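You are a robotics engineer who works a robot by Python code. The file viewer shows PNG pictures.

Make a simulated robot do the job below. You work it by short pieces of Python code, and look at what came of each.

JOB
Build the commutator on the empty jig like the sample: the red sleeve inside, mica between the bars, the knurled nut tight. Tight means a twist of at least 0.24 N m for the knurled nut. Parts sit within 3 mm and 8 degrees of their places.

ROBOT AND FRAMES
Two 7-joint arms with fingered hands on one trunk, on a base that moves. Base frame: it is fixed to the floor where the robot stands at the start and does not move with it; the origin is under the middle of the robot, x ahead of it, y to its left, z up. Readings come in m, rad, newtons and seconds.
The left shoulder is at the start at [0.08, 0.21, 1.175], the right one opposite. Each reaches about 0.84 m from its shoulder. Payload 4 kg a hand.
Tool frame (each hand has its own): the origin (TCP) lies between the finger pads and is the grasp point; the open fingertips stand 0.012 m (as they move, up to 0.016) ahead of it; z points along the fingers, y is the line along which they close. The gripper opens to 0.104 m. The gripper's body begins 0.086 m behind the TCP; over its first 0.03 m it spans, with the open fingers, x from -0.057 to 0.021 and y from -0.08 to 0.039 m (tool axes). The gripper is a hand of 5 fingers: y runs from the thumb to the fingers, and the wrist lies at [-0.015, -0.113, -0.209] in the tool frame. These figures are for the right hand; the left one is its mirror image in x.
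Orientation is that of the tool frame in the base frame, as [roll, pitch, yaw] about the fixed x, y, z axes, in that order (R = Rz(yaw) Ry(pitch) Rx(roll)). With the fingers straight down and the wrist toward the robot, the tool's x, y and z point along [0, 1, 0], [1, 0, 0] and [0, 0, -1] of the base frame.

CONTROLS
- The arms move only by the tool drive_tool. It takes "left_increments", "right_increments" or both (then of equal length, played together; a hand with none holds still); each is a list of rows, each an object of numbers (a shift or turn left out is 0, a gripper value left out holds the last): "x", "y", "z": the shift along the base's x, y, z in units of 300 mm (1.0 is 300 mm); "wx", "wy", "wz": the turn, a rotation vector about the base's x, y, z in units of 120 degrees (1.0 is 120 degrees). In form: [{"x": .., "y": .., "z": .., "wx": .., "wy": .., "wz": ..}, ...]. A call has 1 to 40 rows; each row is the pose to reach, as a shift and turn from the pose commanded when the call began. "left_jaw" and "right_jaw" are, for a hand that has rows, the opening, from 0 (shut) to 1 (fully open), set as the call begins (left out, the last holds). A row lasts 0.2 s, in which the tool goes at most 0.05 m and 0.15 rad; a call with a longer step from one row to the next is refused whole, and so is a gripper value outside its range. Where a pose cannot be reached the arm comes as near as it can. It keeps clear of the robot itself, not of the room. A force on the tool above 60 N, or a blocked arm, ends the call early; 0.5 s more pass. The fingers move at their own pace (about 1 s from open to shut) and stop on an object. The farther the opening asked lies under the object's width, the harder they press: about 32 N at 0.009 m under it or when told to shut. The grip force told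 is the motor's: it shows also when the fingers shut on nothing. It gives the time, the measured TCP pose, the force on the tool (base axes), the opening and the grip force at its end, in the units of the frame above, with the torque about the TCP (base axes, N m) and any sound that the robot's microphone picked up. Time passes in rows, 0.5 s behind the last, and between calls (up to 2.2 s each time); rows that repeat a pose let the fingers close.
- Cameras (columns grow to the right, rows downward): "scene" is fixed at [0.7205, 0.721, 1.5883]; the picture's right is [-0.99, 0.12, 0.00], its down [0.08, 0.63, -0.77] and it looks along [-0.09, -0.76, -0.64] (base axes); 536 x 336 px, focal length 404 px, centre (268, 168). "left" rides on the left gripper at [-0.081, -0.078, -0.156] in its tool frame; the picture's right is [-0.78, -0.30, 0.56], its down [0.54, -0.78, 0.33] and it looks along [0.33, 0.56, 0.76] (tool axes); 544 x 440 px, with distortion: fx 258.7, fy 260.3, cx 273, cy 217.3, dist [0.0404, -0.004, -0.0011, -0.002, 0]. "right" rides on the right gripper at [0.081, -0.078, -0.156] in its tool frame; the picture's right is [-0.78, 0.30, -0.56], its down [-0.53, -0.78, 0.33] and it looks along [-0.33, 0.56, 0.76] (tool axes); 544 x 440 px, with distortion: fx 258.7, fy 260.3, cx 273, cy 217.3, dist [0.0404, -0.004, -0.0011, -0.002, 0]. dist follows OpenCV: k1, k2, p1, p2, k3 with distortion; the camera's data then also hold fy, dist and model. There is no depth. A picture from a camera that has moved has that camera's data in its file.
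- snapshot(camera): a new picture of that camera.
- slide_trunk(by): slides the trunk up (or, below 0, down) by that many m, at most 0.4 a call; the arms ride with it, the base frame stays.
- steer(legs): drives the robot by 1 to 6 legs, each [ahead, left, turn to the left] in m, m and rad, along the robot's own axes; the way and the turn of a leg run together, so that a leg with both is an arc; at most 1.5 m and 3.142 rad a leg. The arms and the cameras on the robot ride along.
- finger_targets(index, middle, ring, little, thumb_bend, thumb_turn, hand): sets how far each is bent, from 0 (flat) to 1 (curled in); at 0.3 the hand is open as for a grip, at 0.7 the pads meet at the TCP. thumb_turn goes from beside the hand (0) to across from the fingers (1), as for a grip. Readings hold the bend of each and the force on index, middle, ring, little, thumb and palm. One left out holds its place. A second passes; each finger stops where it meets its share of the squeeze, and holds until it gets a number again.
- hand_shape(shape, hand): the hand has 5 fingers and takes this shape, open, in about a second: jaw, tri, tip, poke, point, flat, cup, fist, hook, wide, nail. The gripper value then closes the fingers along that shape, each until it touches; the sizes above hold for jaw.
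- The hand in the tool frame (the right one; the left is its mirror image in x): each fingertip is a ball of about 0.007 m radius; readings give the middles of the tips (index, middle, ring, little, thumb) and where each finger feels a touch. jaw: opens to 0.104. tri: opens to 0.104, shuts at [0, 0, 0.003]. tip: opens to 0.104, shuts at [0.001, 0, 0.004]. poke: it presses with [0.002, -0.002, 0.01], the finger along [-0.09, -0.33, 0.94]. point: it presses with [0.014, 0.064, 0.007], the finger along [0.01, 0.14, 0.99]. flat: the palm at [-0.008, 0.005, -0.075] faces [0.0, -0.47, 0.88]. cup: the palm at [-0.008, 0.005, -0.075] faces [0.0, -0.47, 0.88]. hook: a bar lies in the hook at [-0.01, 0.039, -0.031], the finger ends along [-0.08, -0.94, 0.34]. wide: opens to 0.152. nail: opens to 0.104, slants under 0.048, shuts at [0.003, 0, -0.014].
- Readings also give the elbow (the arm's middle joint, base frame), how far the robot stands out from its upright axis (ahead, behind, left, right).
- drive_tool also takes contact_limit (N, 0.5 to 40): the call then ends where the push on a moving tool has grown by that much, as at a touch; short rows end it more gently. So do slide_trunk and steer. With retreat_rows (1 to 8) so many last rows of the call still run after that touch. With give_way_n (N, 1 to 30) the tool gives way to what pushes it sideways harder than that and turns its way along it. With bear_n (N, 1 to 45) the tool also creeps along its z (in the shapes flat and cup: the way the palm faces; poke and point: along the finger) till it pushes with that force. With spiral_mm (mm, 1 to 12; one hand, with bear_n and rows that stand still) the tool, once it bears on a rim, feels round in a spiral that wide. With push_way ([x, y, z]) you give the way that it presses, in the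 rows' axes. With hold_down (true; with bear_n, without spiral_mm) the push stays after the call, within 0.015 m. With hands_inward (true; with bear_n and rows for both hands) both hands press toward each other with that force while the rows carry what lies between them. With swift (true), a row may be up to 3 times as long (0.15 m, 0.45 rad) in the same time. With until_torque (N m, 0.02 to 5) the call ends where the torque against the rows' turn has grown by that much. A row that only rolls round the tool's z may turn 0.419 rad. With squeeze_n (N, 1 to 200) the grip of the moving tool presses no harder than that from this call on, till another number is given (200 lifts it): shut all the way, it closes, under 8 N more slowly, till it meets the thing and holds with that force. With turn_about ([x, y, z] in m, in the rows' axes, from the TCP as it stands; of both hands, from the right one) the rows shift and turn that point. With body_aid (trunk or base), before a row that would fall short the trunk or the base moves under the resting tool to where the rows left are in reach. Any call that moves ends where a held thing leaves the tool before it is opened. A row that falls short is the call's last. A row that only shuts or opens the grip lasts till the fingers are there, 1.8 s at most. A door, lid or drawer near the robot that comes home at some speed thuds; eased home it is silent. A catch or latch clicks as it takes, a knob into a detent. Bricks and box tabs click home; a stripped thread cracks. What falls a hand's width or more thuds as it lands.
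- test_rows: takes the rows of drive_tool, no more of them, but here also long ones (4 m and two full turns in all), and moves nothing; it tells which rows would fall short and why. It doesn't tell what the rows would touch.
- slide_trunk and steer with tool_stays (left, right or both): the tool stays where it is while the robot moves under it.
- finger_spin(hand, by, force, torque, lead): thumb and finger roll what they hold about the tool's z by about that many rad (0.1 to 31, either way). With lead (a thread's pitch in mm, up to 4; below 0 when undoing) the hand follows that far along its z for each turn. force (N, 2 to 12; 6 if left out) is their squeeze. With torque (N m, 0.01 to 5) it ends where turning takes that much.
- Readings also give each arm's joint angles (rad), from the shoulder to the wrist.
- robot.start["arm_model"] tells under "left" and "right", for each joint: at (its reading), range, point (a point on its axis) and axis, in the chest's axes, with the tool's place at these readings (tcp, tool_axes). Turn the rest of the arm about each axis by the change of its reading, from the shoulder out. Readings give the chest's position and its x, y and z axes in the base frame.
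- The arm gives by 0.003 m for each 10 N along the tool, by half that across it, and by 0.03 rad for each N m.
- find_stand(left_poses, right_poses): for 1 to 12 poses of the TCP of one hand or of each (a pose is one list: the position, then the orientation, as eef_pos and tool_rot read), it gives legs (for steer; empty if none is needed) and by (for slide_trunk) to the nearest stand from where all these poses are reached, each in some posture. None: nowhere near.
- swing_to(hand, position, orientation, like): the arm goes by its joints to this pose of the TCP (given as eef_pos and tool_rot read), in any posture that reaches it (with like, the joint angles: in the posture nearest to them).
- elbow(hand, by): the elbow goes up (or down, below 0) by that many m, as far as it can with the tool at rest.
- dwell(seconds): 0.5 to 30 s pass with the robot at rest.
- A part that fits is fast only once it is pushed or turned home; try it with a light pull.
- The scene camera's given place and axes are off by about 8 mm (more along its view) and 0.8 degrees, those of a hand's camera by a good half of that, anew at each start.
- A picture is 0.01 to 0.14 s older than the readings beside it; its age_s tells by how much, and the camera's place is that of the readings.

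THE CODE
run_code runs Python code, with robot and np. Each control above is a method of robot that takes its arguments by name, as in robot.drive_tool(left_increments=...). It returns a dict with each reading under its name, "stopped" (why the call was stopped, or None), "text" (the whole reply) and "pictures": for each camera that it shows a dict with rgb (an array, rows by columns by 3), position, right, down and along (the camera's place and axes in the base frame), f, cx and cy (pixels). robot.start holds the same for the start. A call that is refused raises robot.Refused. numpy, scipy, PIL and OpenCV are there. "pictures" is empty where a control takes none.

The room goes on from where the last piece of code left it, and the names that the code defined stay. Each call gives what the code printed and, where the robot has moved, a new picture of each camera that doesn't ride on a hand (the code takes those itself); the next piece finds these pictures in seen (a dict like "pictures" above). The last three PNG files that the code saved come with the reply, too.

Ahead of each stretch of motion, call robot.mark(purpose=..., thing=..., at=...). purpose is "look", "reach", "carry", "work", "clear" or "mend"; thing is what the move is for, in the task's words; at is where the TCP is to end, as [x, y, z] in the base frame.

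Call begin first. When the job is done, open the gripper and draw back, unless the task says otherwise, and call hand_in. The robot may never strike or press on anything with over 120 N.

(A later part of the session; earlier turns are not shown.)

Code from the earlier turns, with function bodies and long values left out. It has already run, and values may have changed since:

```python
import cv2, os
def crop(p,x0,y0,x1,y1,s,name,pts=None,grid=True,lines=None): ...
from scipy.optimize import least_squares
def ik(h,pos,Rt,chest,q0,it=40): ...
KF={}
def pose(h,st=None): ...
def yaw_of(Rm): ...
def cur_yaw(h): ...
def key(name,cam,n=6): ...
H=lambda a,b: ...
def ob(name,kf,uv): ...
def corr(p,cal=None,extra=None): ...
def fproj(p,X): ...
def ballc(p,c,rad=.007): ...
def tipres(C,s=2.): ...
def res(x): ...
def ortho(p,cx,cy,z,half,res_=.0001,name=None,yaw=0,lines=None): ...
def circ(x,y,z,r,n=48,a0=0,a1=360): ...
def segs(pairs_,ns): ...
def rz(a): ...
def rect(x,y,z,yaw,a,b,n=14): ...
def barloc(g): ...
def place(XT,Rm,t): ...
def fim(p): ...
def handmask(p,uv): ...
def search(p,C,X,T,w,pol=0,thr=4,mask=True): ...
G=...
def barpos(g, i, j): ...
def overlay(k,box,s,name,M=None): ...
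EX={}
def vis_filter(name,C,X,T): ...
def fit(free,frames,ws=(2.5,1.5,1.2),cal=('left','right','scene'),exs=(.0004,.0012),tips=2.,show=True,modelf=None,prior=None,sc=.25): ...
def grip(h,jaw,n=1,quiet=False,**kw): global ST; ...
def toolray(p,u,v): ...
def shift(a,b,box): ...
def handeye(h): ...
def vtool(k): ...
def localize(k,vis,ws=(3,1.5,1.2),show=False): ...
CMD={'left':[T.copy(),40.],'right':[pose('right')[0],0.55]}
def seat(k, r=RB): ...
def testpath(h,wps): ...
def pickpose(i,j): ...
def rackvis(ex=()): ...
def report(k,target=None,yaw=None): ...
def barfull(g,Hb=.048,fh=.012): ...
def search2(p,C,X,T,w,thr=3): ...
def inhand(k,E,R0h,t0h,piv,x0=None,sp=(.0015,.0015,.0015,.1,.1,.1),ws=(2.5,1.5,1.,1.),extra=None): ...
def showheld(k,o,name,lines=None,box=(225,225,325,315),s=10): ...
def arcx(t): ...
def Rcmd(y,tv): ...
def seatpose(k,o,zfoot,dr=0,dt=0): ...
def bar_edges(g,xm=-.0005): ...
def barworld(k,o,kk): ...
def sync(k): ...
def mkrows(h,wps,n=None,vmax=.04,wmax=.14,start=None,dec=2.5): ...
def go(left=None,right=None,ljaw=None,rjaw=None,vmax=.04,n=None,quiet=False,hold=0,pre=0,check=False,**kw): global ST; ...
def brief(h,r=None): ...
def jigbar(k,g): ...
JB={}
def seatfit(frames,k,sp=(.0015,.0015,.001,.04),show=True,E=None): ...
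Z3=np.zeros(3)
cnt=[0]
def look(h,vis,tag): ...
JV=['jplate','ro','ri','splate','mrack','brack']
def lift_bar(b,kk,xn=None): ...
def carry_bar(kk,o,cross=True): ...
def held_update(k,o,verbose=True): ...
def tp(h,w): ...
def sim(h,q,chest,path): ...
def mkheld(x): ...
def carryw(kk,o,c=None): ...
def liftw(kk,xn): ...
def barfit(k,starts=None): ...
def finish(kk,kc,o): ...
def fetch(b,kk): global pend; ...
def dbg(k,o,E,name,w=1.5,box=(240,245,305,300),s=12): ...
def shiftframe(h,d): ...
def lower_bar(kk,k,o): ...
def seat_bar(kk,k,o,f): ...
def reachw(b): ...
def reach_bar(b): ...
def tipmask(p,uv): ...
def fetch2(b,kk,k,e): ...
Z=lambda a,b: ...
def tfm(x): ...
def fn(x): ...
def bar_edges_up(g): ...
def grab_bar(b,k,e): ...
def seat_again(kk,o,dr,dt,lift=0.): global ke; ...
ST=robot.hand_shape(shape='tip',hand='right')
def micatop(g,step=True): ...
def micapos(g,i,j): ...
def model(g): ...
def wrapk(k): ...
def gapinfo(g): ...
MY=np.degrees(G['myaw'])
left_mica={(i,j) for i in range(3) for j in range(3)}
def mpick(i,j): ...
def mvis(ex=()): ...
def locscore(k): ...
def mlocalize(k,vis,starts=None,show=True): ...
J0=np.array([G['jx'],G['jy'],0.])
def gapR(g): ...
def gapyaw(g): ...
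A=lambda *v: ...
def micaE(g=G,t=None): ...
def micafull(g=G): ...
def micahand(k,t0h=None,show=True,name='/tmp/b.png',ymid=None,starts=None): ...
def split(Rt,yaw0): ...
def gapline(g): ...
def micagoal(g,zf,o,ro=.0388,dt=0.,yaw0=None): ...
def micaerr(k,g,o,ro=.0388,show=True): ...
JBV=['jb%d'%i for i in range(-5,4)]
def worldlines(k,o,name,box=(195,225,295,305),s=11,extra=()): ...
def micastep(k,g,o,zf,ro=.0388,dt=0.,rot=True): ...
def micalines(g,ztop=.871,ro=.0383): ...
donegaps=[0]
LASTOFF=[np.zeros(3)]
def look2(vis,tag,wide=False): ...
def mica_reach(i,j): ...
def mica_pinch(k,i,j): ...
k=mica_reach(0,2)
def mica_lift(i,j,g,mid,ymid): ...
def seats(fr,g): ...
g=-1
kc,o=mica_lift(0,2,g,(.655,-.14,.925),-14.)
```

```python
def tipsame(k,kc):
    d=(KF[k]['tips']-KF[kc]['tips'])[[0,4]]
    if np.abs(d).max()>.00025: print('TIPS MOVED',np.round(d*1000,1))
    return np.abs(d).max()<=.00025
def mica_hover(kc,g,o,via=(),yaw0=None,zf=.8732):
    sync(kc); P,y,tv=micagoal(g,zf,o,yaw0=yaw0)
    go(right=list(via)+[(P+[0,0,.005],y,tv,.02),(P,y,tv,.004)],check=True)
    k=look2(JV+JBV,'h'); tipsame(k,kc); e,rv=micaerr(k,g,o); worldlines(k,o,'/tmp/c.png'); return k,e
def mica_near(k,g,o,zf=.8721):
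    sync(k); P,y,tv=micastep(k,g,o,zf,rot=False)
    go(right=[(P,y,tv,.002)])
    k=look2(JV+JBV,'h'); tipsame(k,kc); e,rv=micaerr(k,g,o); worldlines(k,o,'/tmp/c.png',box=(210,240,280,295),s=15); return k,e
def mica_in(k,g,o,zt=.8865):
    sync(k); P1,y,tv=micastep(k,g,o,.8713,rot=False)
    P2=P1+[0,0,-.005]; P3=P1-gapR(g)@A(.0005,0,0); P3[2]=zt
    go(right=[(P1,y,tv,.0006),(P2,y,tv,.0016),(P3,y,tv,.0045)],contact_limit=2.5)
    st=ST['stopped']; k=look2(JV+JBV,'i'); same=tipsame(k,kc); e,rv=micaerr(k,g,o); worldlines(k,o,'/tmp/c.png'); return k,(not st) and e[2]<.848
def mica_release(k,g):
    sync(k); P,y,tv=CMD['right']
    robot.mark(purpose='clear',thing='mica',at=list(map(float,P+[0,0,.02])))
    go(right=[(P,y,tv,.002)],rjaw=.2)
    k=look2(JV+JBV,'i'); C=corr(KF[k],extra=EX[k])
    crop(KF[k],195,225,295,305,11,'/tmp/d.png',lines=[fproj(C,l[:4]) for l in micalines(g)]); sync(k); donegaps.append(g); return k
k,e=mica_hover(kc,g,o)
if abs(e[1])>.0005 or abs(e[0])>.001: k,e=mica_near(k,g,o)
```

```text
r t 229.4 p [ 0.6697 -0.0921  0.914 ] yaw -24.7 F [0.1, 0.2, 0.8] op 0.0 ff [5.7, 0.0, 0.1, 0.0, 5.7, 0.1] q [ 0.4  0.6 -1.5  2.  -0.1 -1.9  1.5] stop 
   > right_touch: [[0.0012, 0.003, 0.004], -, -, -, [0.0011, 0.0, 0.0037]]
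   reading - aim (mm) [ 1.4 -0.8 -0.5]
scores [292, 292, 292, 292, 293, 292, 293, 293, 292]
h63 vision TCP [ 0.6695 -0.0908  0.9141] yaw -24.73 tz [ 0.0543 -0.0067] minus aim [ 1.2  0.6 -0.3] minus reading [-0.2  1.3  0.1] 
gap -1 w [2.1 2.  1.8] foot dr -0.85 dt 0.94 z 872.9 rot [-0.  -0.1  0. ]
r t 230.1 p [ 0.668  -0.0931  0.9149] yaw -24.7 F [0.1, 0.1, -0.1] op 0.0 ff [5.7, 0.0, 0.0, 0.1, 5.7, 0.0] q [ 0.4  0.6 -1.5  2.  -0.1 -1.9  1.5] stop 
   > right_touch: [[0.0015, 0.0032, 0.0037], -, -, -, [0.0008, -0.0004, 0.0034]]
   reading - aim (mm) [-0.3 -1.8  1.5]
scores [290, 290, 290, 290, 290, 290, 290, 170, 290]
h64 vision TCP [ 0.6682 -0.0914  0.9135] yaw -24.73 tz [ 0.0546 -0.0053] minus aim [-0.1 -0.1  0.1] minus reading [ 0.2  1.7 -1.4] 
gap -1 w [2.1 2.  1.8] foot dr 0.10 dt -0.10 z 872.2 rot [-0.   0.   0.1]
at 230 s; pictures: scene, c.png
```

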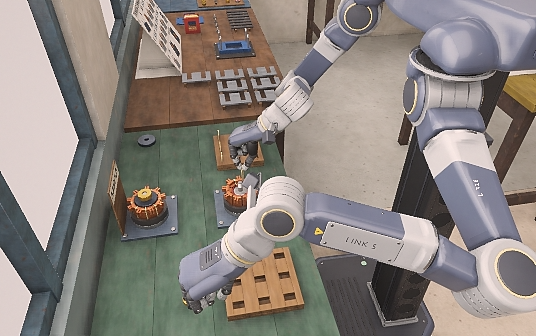

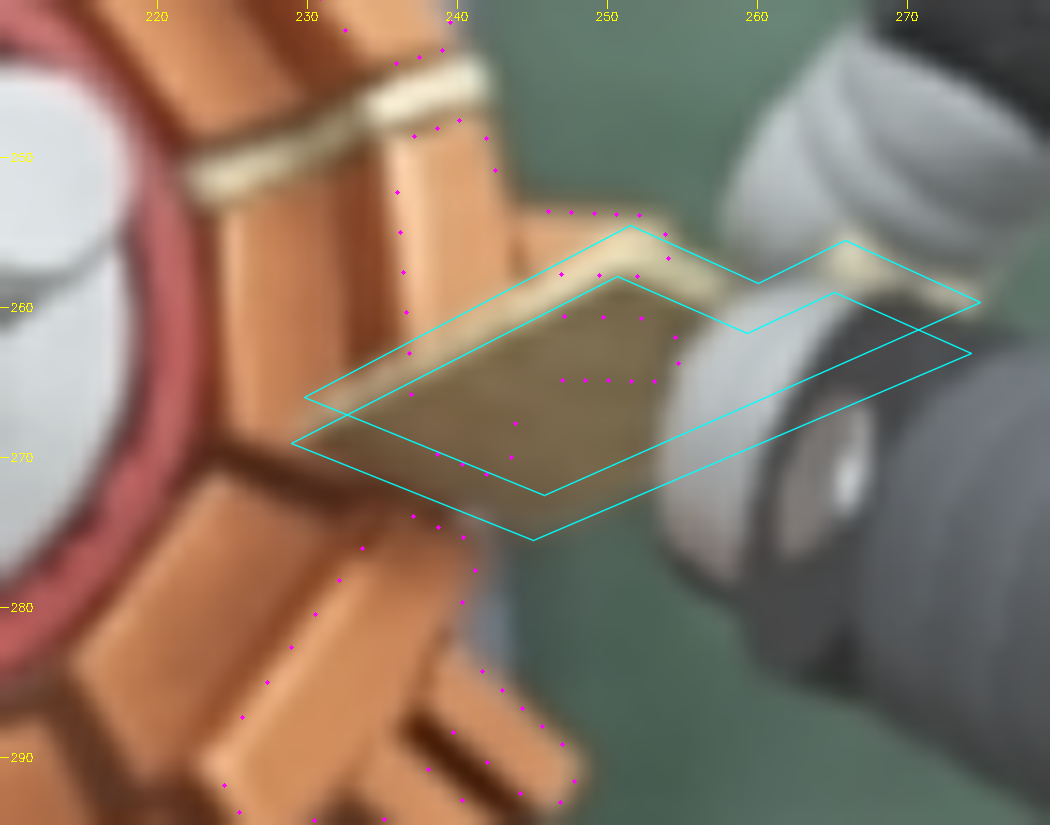

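```python
k,okk=mica_in(k,g,o)
print(okk)
if okk: k=mica_release(k,g)
```

```text
r t 232.8 p [ 0.669  -0.0932  0.8876] yaw -24.7 F [-0.1, -0.2, -0.3] op 0.0 ff [5.5, 0.0, 0.1, 0.0, 5.7, 0.0] q [ 0.5  0.5 -1.6  1.9 -0.2 -1.9  1.5] stop 
   > right_touch: [[0.0015, 0.0019, 0.0033], -, -, -, [0.0016, -0.0001, 0.004]]
   reading - aim (mm) [ 0.6 -2.3  1.1]
scores [250, 250, 250, 250, 250, 250, 250, 250, 250]
i65 vision TCP [ 0.6689 -0.0905  0.8868] yaw -24.71 tz [ 0.054  -0.0068] minus aim [0.5 0.4 0.3] minus reading [-0.1  2.7 -0.8] 
TIPS MOVED [[ 0.   0.   0. ]
 [ 0.1 -0.8  1.1]]
gap -1 w [2.1 2.  1.8] foot dr -0.98 dt 0.32 z 845.5 rot [-0.  -0.1  0.1]
True
r t 234.3 p [ 0.669  -0.0933  0.8878] yaw -24.7 F [-0.09, -0.12, 0.01] op 0.0202 ff [0.0, 0.0, 0.0, 0.1, 0.1, 0.0] q [ 0.5  0.5 -1.6  1.9 -0.2 -1.9  1.5] stop 
   reading - aim (mm) [ 0.1 -2.8  1. ]
scores [248, 248, 248, 247, 248, 248, 248, 248, 248]
i66 vision TCP [ 0.6685 -0.0909  0.8866] yaw -24.72 tz [ 0.0535 -0.0079] minus aim [-0.4 -0.5 -0.2] minus reading [-0.5  2.4 -1.2]
at 234 s; pictures: scene, c.png, d.png
```

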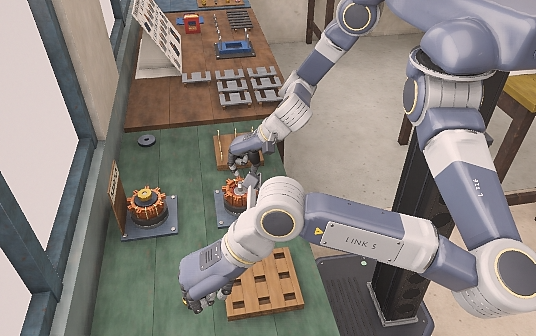

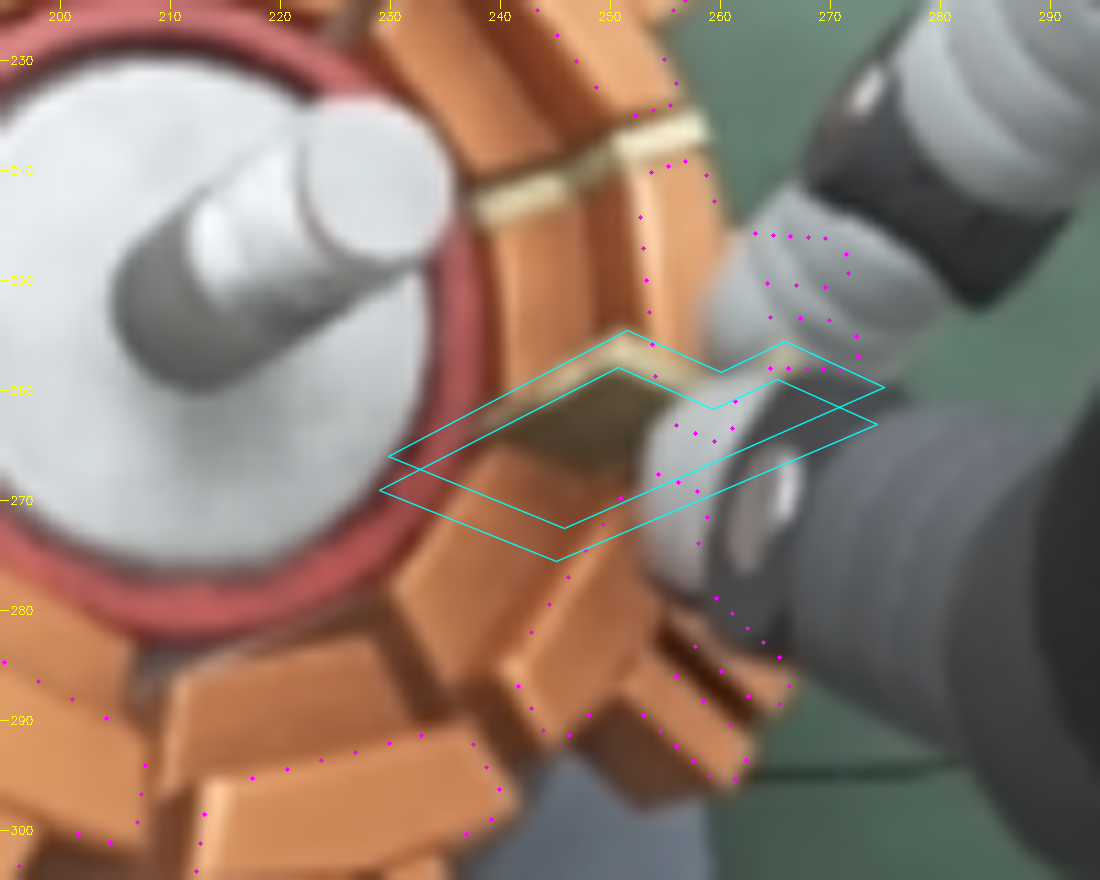

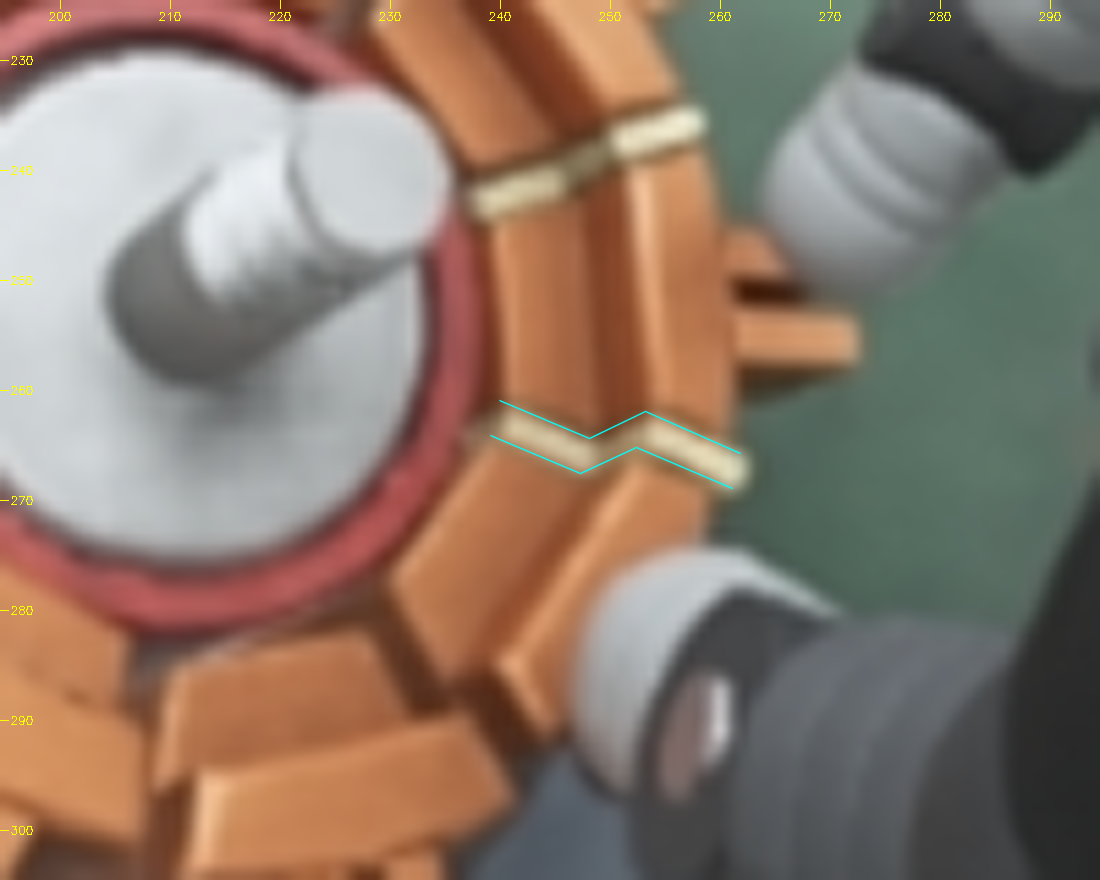

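```python
def fetch(i,j,g,mid,ymid):
    k=mica_reach(i,j); d=vtool(k)[0]-mpick(i,j)
    assert np.abs(d).max()<.0035
    mica_pinch(k,i,j)
    assert min(ST['right_finger forces'][0],ST['right_finger forces'][4])>3
    kc,o=mica_lift(i,j,g,mid,ymid); seats([kc],g); return kc,o
g=1
kc,o=fetch(2,2,g,(.725,-.135,.925),42.)
```

```text
r t 236.8 p [ 0.7221 -0.248   0.8522] yaw 2.6 F [0.1, -0.4, -0.6] op 0.0202 ff [0.0, 0.1, 0.1, 0.1, 0.0, 0.0] q [ 1.4  0.8 -1.9  1.9  0.3 -1.1  0.7] stop 
   reading - aim (mm) [ 0.2 -1.7  1.4]
scores [110, 110, 110, 110, 110, 110, 110, 109, 110]
q67 vision TCP [ 0.7216 -0.247   0.8507] yaw 2.66 tz [-0.0023 -0.0003] minus aim [-0.3 -0.7 -0.1] minus reading [-0.5  1.  -1.5] 
minus target [-0.3 -0.7 -0.1]
r t 239.1 p [ 0.7224 -0.2474  0.8514] yaw 2.6 F [-0.07, 0.04, 0.55] op 0.0002 ff [7.0, 0.0, 0.1, 0.0, 7.1, 0.0] q [ 1.4  0.8 -1.9  1.9  0.3 -1.1  0.7] stop 
   > right_touch: [[0.0015, 0.003, 0.0056], -, -, -, [0.0005, 0.0004, 0.0041]]
   reading - aim (mm) [ 0.5 -1.1  0.6]
[0.0028, 0.0068, 0.0054] [-0.0004, -0.0045, 0.0034] 5.7
r t 241.7 p [ 0.7252 -0.1336  0.9241] yaw 41.8 F [0.9, -0.6, -0.2] op 0.0002 ff [6.7, 0.1, 0.1, 0.1, 6.7, 0.0] q [ 1.   1.1 -1.7  1.9  0.9 -1.   0.2] stop 
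   > right_touch: [[0.001, 0.0031, 0.004], -, -, -, [0.0016, 0.0015, 0.0045]]
   reading - aim (mm) [ 0.2  1.4 -0.9]
[0.0028, 0.0068, 0.0054] [-0.0004, -0.0045, 0.0034] 5.4
scores [303, 303, 303, 304, 304, 303, 303, 303, 304]
c68 vision TCP [ 0.7248 -0.1343  0.9241] yaw 41.79 tz [-0.0066 -0.0042] minus aim [-0.2  0.7 -0.9] minus reading [-0.4 -0.7 -0. ] 
score 0.82 shift [ 0.27  0.11 -0.46] rot [ 0.7 -0.5 -5.5] sd [0.31 0.18 0.45 0.27 0.6  0.85] foot [ 3.5  0.8 41.9] sd [0.28 0.21 0.45]
seat 1 top: dr 0.1 dt 0.1 dz -0.2 turn -2.4 n 24
seat 2 top: dr -0.1 dt 0.2 dz -0.1 turn -0.8 n 30
at 242 s; pictures: scene, a.png, b.png
```

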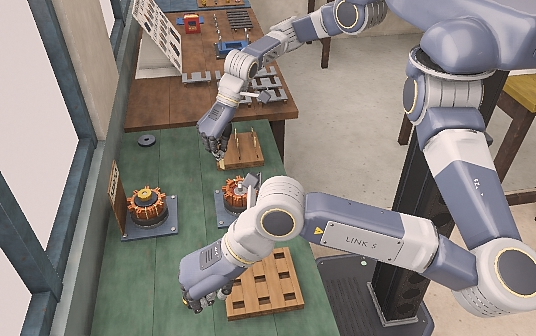

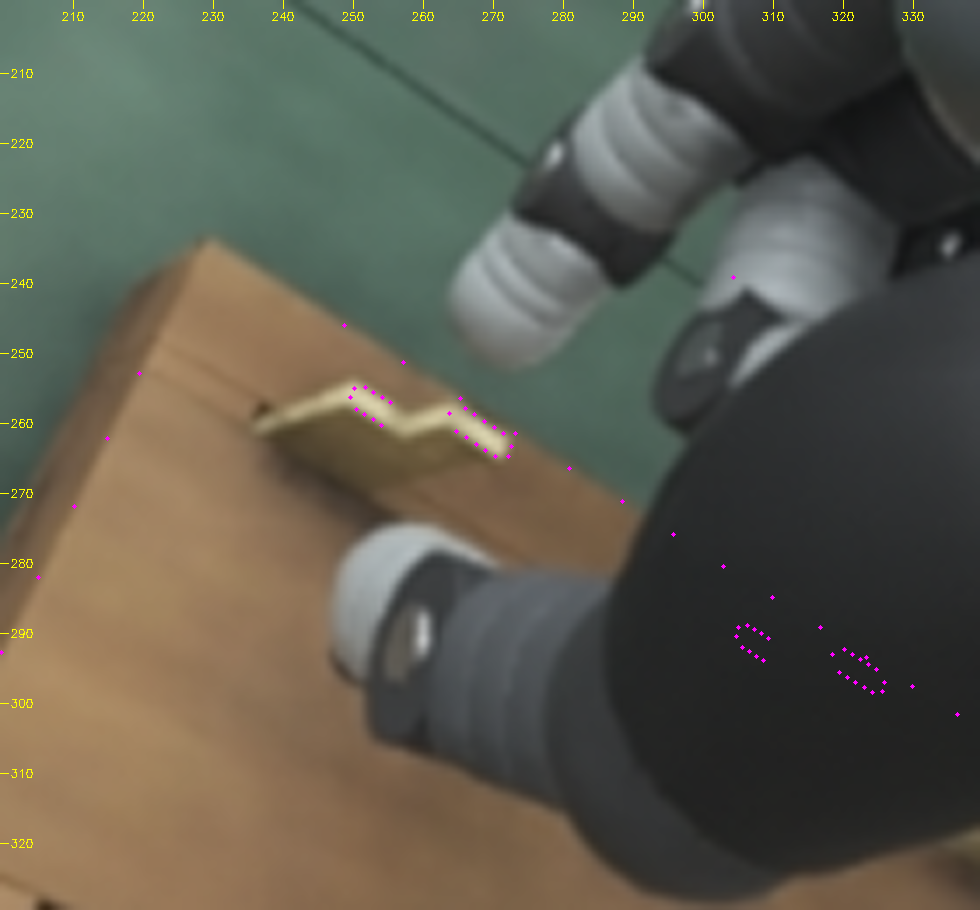

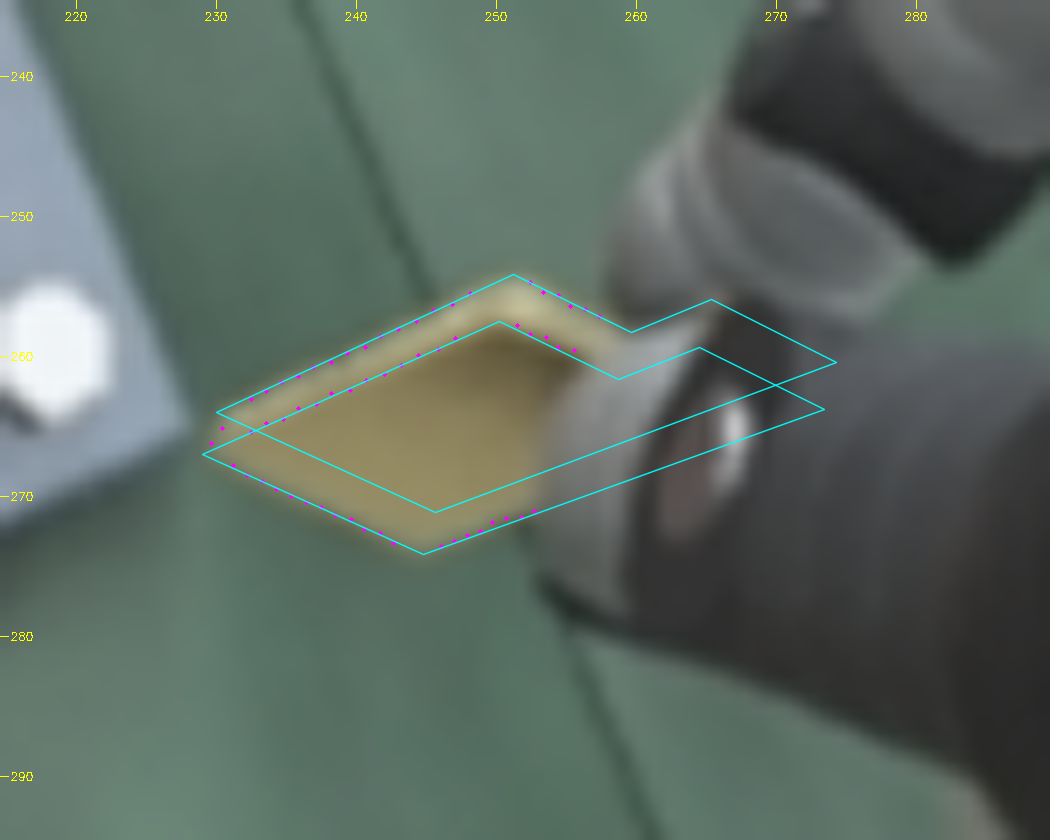

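```python
def put(kc,g,o,via=(),yaw0=None):
    k,e=mica_hover(kc,g,o,via,yaw0)
    if not tipsame(k,kc): return k
    if abs(e[1])>.0005 or abs(e[0])>.001: k,e=mica_near(k,g,o)
    if not tipsame(k,kc) or abs(e[1])>.0009: return k
    k,okk=mica_in(k,g,o,zt=.8846+KF[kc]['tips'][4][2])
    if okk: k=mica_release(k,g)
    print('done' if okk else 'NOT DONE'); return k
k=put(kc,g,o)
```

```text
r t 243.6 p [ 0.7098 -0.0784  0.9172] yaw 55.5 F [-0.1, 0.3, -0.2] op 0.0002 ff [6.8, 0.0, 0.1, 0.0, 6.6, 0.1] q [ 0.8  1.1 -1.7  1.8  1.  -0.9  0.1] stop 
   > right_touch: [[0.0004, 0.0031, 0.0037], -, -, -, [0.0007, 0.0011, 0.004]]
   reading - aim (mm) [-0.7 -2.   2.2]
scores [308, 309, 308, 307, 308, 308, 308, 307, 308]
h69 vision TCP [ 0.7103 -0.0781  0.916 ] yaw 55.32 tz [-0.0011  0.0147] minus aim [-0.2 -1.7  1. ] minus reading [ 0.5  0.3 -1.2] 
gap 1 w [2.8 2.7 2.5] foot dr 0.55 dt -1.60 z 874.2 rot [-0.1  0.  -0.2]
r t 244.4 p [ 0.7106 -0.0771  0.9129] yaw 55.5 F [0.1, 0.8, 0.5] op 0.0002 ff [6.7, 0.0, 0.0, 0.1, 6.7, 0.1] q [ 0.8  1.1 -1.7  1.8  1.  -0.9  0.1] stop 
   > right_touch: [[0.0014, 0.0028, 0.004], -, -, -, [0.0007, 0.0007, 0.0039]]
   reading - aim (mm) [ 0.1 -0.7 -1. ]
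scores [307, 306, 306, 87, 307, 306, 306, 306, 306]
h70 vision TCP [ 0.7099 -0.0767  0.9137] yaw 55.34 tz [-0.0005  0.0151] minus aim [-0.6 -0.3 -0.2] minus reading [-0.7  0.4  0.8] 
gap 1 w [2.8 2.7 2.5] foot dr -0.40 dt -0.50 z 871.9 rot [-0.   0.  -0.2]
r t 247.1 p [ 0.7125 -0.0758  0.8899] yaw 55.5 F [-0.9, -0.1, -0.3] op 0.0002 ff [6.5, 0.0, 0.1, 0.1, 6.7, 0.1] q [ 0.8  1.  -1.7  1.8  1.  -0.9  0.1] stop 
   > right_touch: [[0.0012, 0.0024, 0.0042], -, -, -, [0.0019, 0.0014, 0.0039]]
   reading - aim (mm) [2.5 0.4 1.9]
scores [254, 254, 254, 69, 254, 254, 254, 254, 254]
i71 vision TCP [ 0.7111 -0.0761  0.8881] yaw 55.33 tz [-0.0006  0.0149] minus aim [1.1 0.1 0.1] minus reading [-1.4 -0.3 -1.8] 
gap 1 w [2.8 2.7 2.5] foot dr 0.41 dt 0.54 z 846.3 rot [-0.   0.  -0.2]
r t 248.8 p [ 0.7123 -0.076   0.8894] yaw 55.5 F [-0.23, -0.21, -0.18] op 0.0234 ff [0.0, 0.0, 0.0, 0.1, 0.0, 0.0] q [ 0.8  1.  -1.7  1.8  1.  -0.9  0.1] stop 
   reading - aim (mm) [1.2 0.1 1.3]
scores [253, 252, 252, 253, 253, 253, 253, 249, 252]
i72 vision TCP [ 0.7108 -0.0763  0.8874] yaw 55.32 tz [-0.0006  0.0157] minus aim [-0.3 -0.2 -0.7] minus reading [-1.5 -0.3 -2. ] 
done
at 249 s; pictures: scene, c.png, d.png
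```

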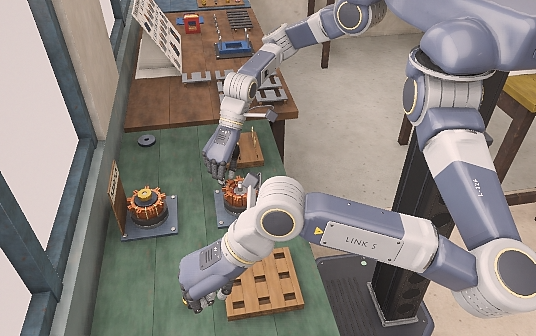

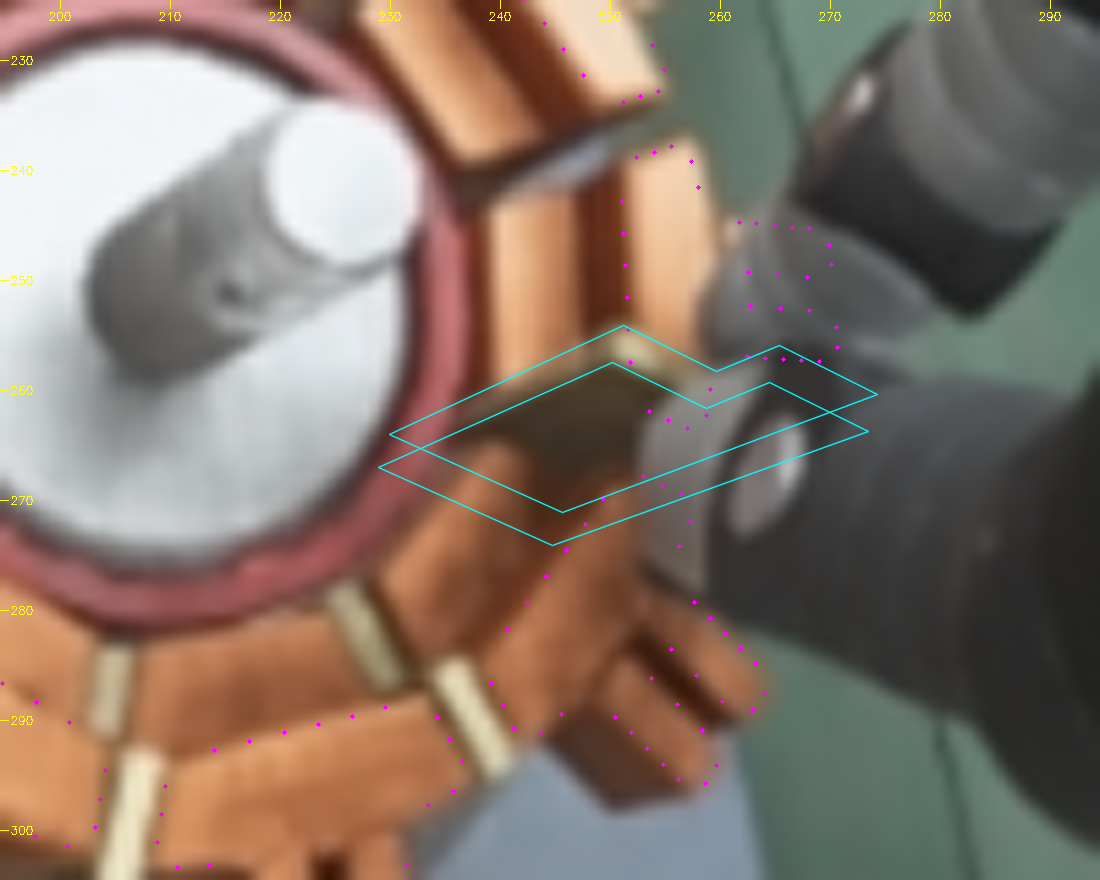

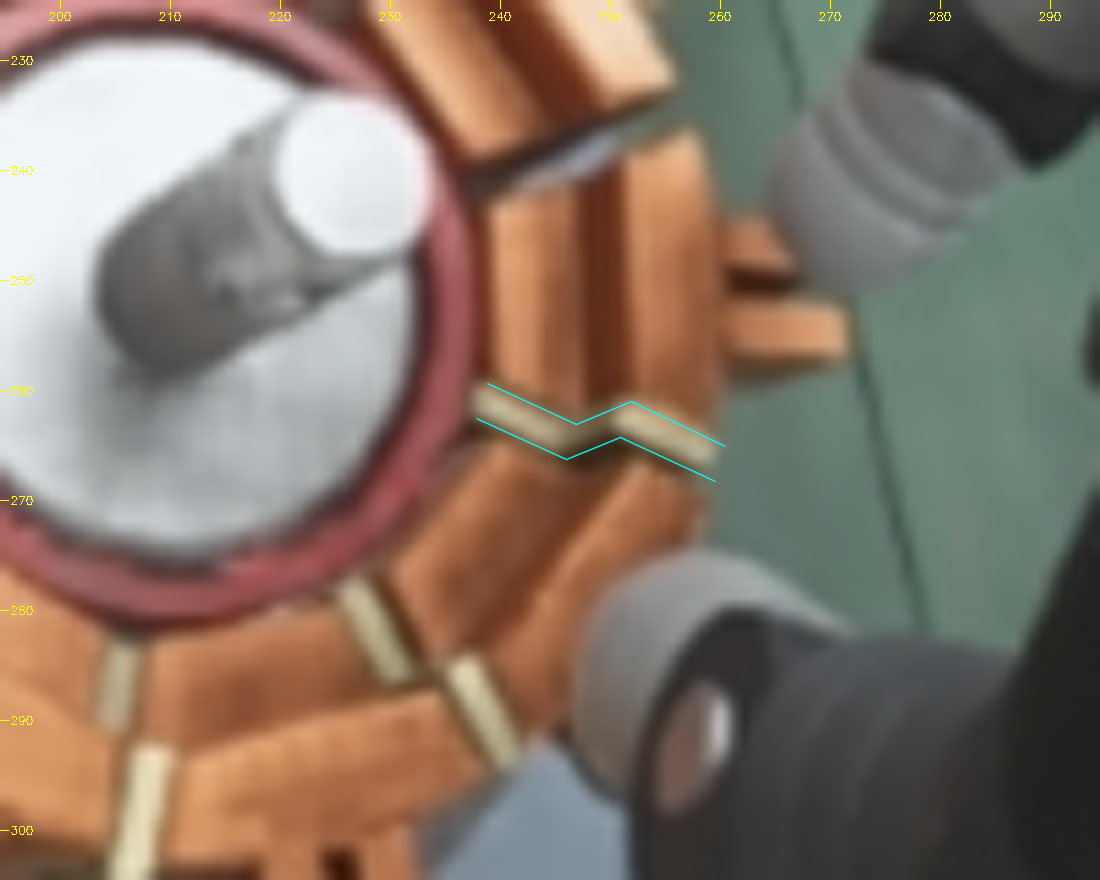

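```python
g=-2
kc,o=fetch(0,1,g,(.625,-.125,.925),-48.)
```

```text
r t 252.5 p [ 0.6153 -0.3071  0.8525] yaw 2.9 F [-0.2, -1.2, 1.1] op 0.0235 ff [0.1, 0.0, 0.0, 0.1, 0.0, 0.0] q [ 1.7  1.2 -2.4  2.1  0.2 -0.8  1. ] stop 
   reading - aim (mm) [ 0.5 -1.   1.7]
scores [23, 56, 55, 56, 57, 51, 23, 19, 43]
q73 vision TCP [ 0.6154 -0.3052  0.852 ] yaw 2.85 tz [-0.0017  0.0003] minus aim [0.6 0.9 1.2] minus reading [ 0.1  1.9 -0.5] 
minus target [0.6 0.9 1.2]
r t 254.1 p [ 0.6148 -0.3063  0.8507] yaw 2.9 F [0.05, -0.13, 0.33] op 0.0 ff [4.5, 0.1, 0.0, 0.0, 4.1, 0.1] q [ 1.7  1.2 -2.4  2.1  0.2 -0.7  1. ] stop 
   > right_touch: [[0.0017, 0.0013, 0.0042], -, -, -, [0.0018, -0.0003, 0.0018]]
   reading - aim (mm) [ 0.  -0.2 -0.1]
[0.0018, 0.0058, 0.0039] [0.0004, -0.0072, 0.0034] 6.1
r t 257.8 p [ 0.625  -0.1252  0.9261] yaw -47.8 F [0.3, 0.0, -0.1] op 0.0 ff [4.9, 0.0, 0.1, 0.0, 4.9, 0.0] q [ 1.3 -0.4 -1.9  2.  -1.1 -1.8  1. ] stop 
   > right_touch: [[0.0012, 0.0008, 0.0025], -, -, -, [0.0007, -0.0008, 0.0034]]
   reading - aim (mm) [ 0.  -0.2  1.1]
[0.0014, 0.0054, 0.0034] [0.0004, -0.0072, 0.0034] 6.6
scores [302, 302, 302, 302, 302, 302, 302, 302, 302]
c74 vision TCP [ 0.6254 -0.1233  0.9251] yaw -47.79 tz [-0.0003 -0.002 ] minus aim [0.4 1.7 0.1] minus reading [ 0.4  1.9 -1. ] 
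score 0.79 shift [ 0.43  0.25 -1.19] rot [ 2.1 -2.  -7.9] sd [0.32 0.18 0.46 0.27 0.55 0.98] foot [ 2.5 -2.2 41.1] sd [0.27 0.2  0.46]
seat -2 top: dr 0.5 dt -0.4 dz 0.1 turn -0.9 n 26
seat -1 top: dr -0.9 dt -0.1 dz -0.0 turn 0.5 n 28
at 258 s; pictures: scene, a.png, b.png
```

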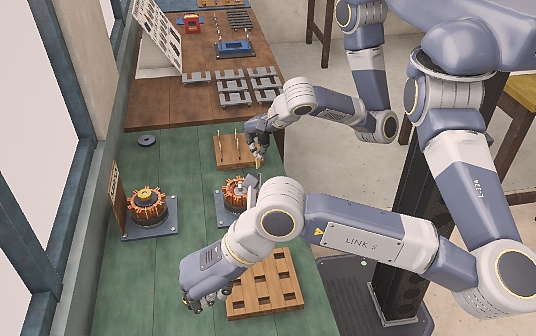

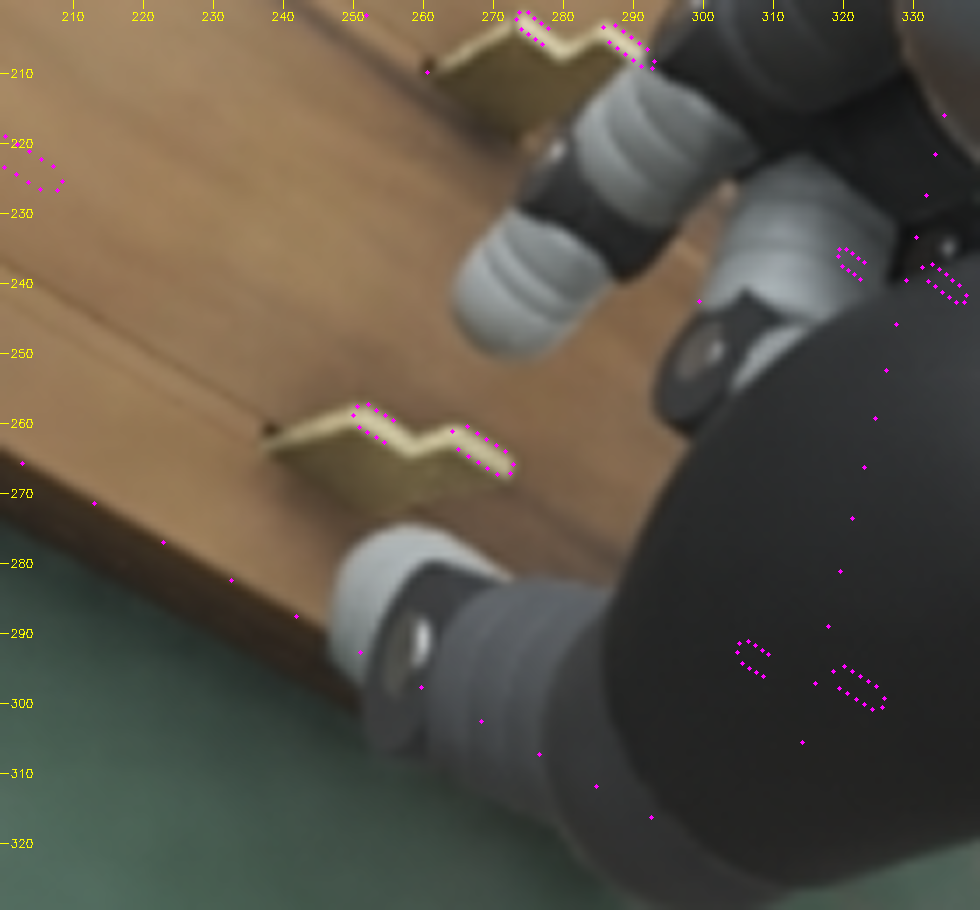

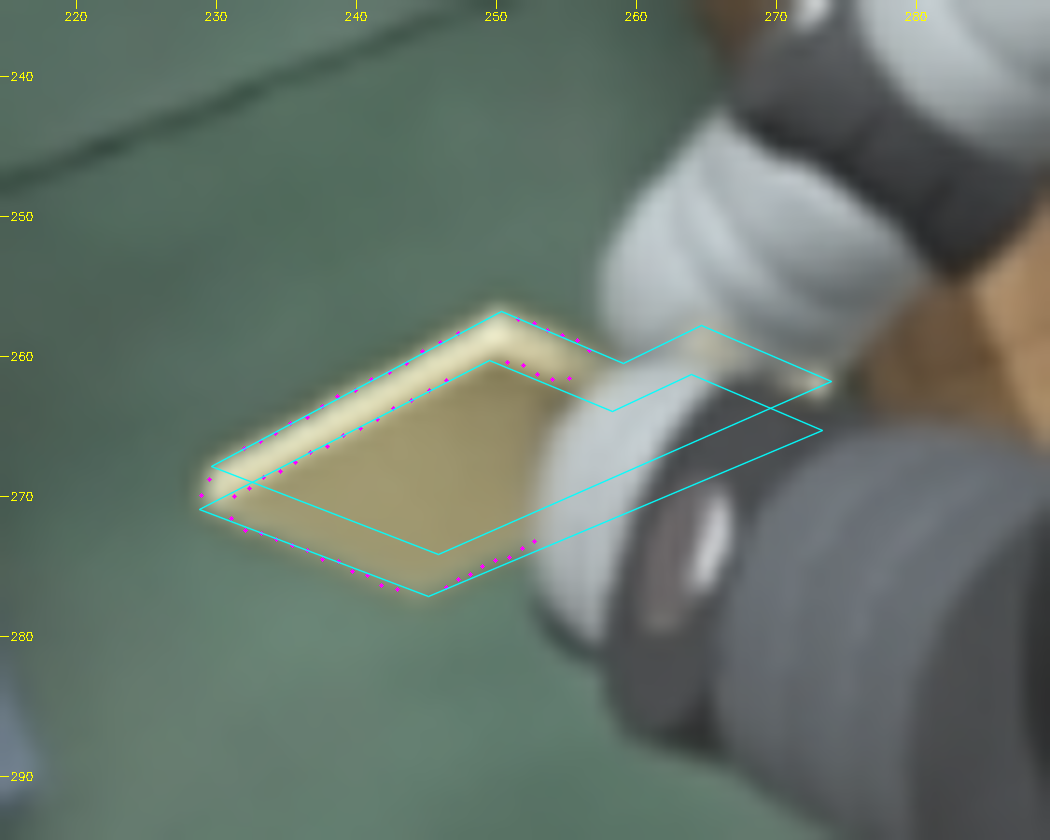

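```python
print(ST['right_elbow'])
k=put(kc,g,o); print(ST['right_elbow'])
```

```text
[0.3018, -0.1435, 0.9763]
r t 259.2 p [ 0.6501 -0.0784  0.914 ] yaw -65.4 F [-0.2, -0.2, 1.1] op 0.0 ff [5.0, 0.0, 0.0, 0.0, 5.0, 0.1] q [ 1.4 -0.7 -1.9  1.7 -1.4 -1.7  1.3] stop 
   > right_touch: [[0.0007, 0.0004, 0.0033], -, -, -, [0.0003, -0.0008, 0.0028]]
   reading - aim (mm) [-0.5 -0.6 -0.3]
scores [277, 277, 278, 277, 277, 277, 277, 277, 277]
h75 vision TCP [ 0.6511 -0.0779  0.9136] yaw -65.50 tz [ 0.0486 -0.018 ] minus aim [ 0.5 -0.2 -0.6] minus reading [ 1.   0.5 -0.4] 
gap -2 w [2.8 2.7 2.5] foot dr -0.33 dt 0.46 z 872.6 rot [ 0.1 -0.   0.1]
r t 261.9 p [ 0.6503 -0.0792  0.8891] yaw -65.3 F [1.4, 1.3, 0.1] op 0.0 ff [4.9, 0.1, 0.1, 0.0, 5.0, 0.1] q [ 1.4 -0.6 -1.9  1.6 -1.3 -1.7  1.4] stop 
   > right_touch: [[0.0008, 0.0007, 0.0035], -, -, -, [0.0013, -0.0012, 0.0029]]
   reading - aim (mm) [-0.7 -1.8  1.1]
scores [238, 237, 238, 237, 238, 237, 235, 94, 238]
i76 vision TCP [ 0.6506 -0.078   0.8878] yaw -65.47 tz [ 0.0487 -0.0166] minus aim [-0.4 -0.5 -0.2] minus reading [ 0.3  1.2 -1.3] 
gap -2 w [2.8 2.7 2.5] foot dr 0.09 dt 0.19 z 846.7 rot [0.  0.  0.1]
r t 263.4 p [ 0.6502 -0.0791  0.8893] yaw -65.3 F [0.08, 0.02, -0.22] op 0.0208 ff [0.0, 0.1, 0.0, 0.1, 0.0, 0.0] q [ 1.4 -0.6 -1.9  1.6 -1.3 -1.7  1.4] stop 
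   reading - aim (mm) [-0.4 -1.1  1.5]
scores [246, 245, 246, 247, 247, 246, 245, 94, 247]
i77 vision TCP [ 0.6504 -0.0778  0.8877] yaw -65.44 tz [ 0.0488 -0.0166] minus aim [-0.1  0.1 -0.1] minus reading [ 0.2  1.3 -1.6] 
done
[0.3065, -0.0779, 1.0075]
at 263 s; pictures: scene, c.png, d.png
```

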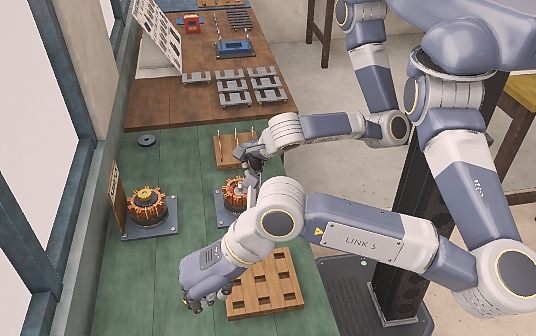

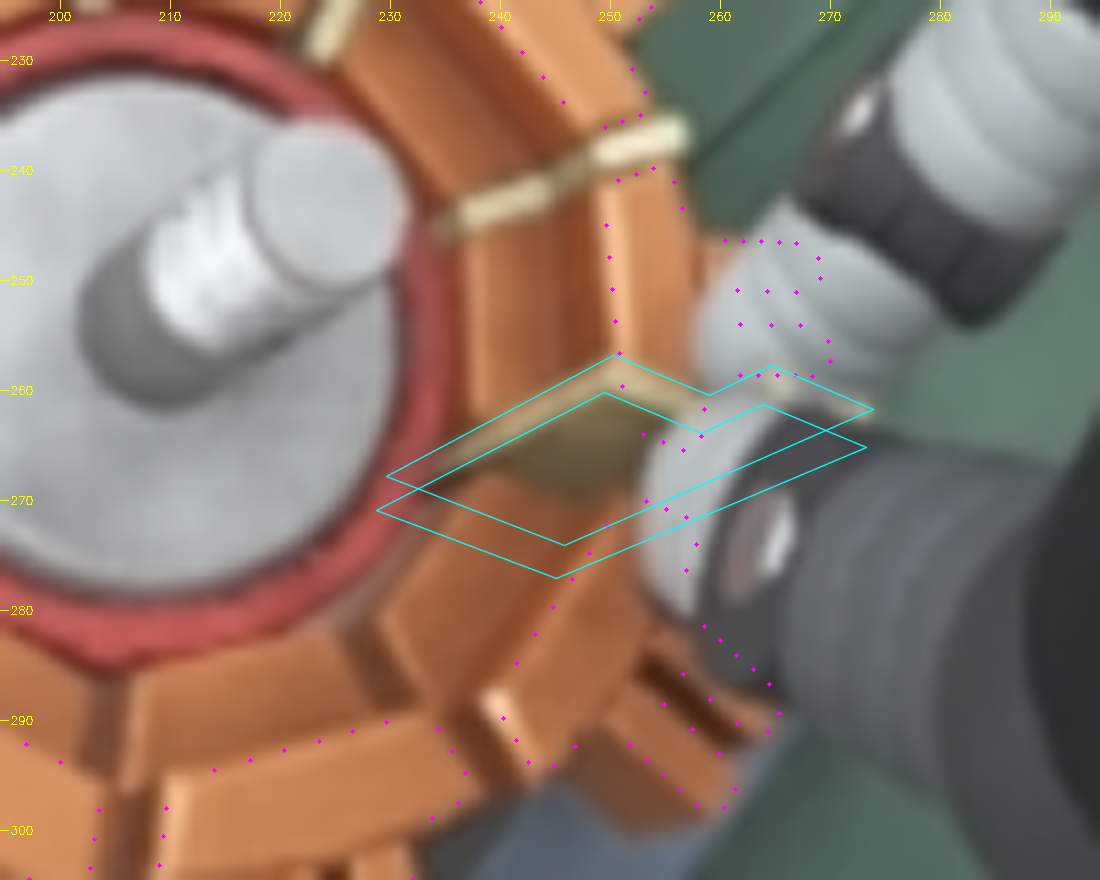

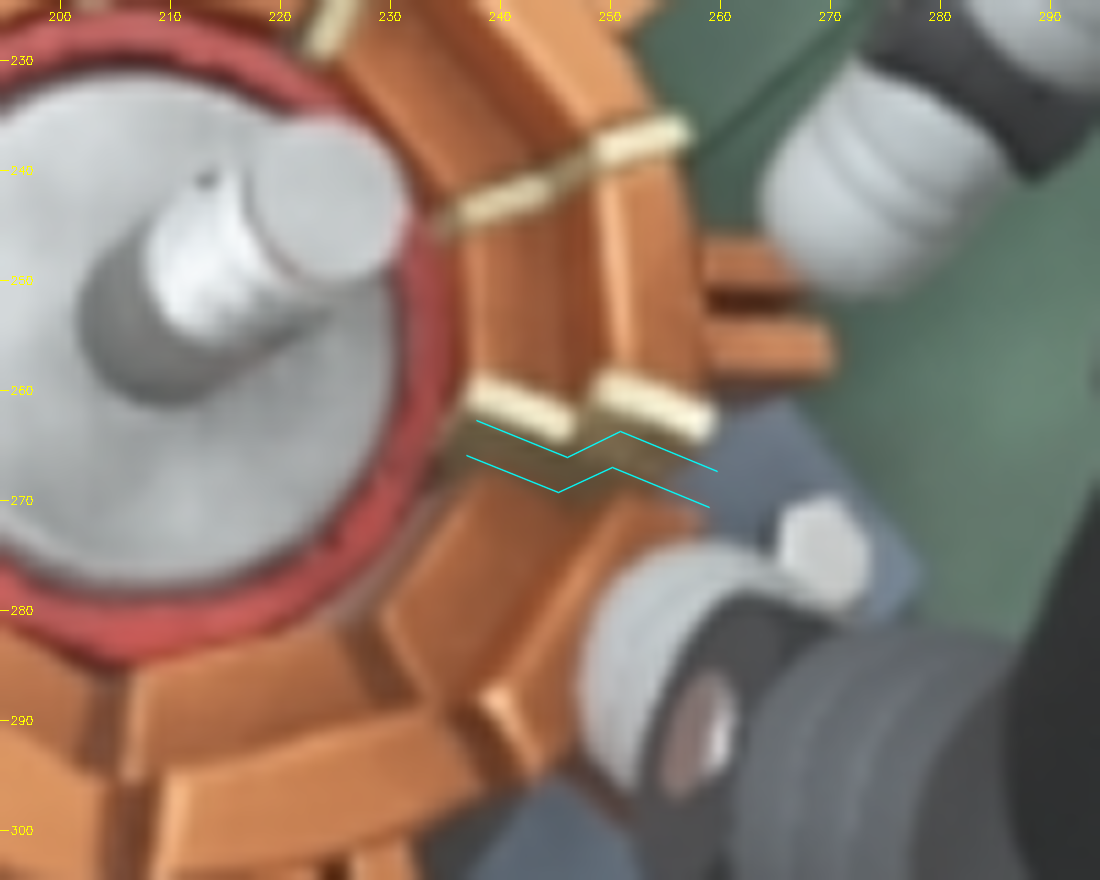

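```python
def micaT(t=.00115):
    a=-G['mtw']; b=-G['mw']; d=-G['msd']
    E=[(A(a,-t,0),A(0,-t,0)),(A(0,-t,0),A(0,t,0)),(A(0,t,0),A(a,t,0)),(A(a,t,0),A(a,-t,0)),(A(b,-t,d),A(a-.001,-t,d)),(A(a-.001,t,d),A(b,t,d)),(A(b,t,d),A(b,-t,d))]
    return segs(E,[6,2,6,1,5,5,2])
JM={}
def micaseat(frames,g,show=True,starts=None,name=None,sp=(.004,.0005,.008,.15)):
    a,b,w=gapline(g); Rg=gapR(g)@rz(np.arctan(a)); t0=J0+gapR(g)@A(.0383,a*.0383+b,.871); E=micaT(); Cs=[corr(KF[f],extra=EX.get(f)) for f in frames]
    def tf(x): return Rg@cv2.Rodrigues(A(0,x[3],0))[0],t0+Rg@x[:3]
    best=None
    for x in starts or [A(0,0,0,0),A(.001,0,0,0),A(-.001,0,.002,0),A(-.003,0,.005,-.08),A(-.002,0,.008,-.08),A(0,0,.005,0)]:
        for w in (2.,1.2,1.):
            Rh,th=tf(x); ob_=[search(KF[f],C,E[0]@Rh.T+th,E[1]@Rh.T,w,1,mask=False) for f,C in zip(frames,Cs)]
            def fn(x,raw=False):
                Rh,th=tf(x); e=np.concatenate([((fproj(C,E[0][ok]@Rh.T+th)-q[ok])*n[ok]).sum(1) for C,(ok,n,q) in zip(Cs,ob_) if ok.any()]+[np.zeros(0)])
                if raw: return e
                e=e/.3; return np.r_[np.sign(e)*np.sqrt(np.log1p(e*e))*.7,x/np.array(sp)]
            r=least_squares(fn,x,x_scale=[.001]*3+[.03],max_nfev=10); x=r.x
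        sc=np.exp(-(fn(x,True)/.5)**2).sum()
        if best is None or sc>best[0]: best=(sc,x,np.sqrt(np.diag(np.linalg.inv(r.jac.T@r.jac))))
    sc,x,sd=best; JM[g]=x; Rh,th=tf(x)
    if show: print('mica',g,'top: dr %.1f dt %.1f dz %.1f lean out %.1f'%(*(x[:3]*1000),np.degrees(x[3])),'sd',np.round(sd*[1000,1000,1000,57],1),'n %.0f'%sc)
    if name:
        u,v=fproj(Cs[0],th)[0].astype(int); crop(KF[frames[0]],u-40,v-25,u+15,v+25,18,name,lines=[fproj(Cs[0],l@Rh.T+th) for l in micafull()])
    return Rh,th
seats([k],-2)
micaseat([k],-2,name='/tmp/a.png')
micaseat([k,'c74','i72','i66'],-1); micaseat([k,'c74','i72','i66'],0); micaseat(['c74','i72'],1)
crop(KF[k],215,235,285,295,16,'/tmp/b.png')
```

```text
seat -2 top: dr 0.1 dt -0.8 dz 0.0 turn -0.2 n 11
seat -1 top: dr -0.7 dt -0.1 dz -0.2 turn 1.3 n 15
mica -2 top: dr -0.2 dt 0.0 dz 10.8 lean out -7.2 sd [4.  0.5 1.4 3.7] n 12
mica -1 top: dr 0.8 dt 0.2 dz -0.5 lean out 1.0 sd [0.1 0.1 0.3 1.3] n 88
mica 0 top: dr -0.4 dt -0.2 dz 0.2 lean out -2.5 sd [0.2 0.1 0.3 1.5] n 94
mica 1 top: dr -0.9 dt 0.3 dz 0.5 lean out -4.4 sd [0.2 0.1 0.4 2.3] n 44
at 263 s; pictures: a.png, b.png
```

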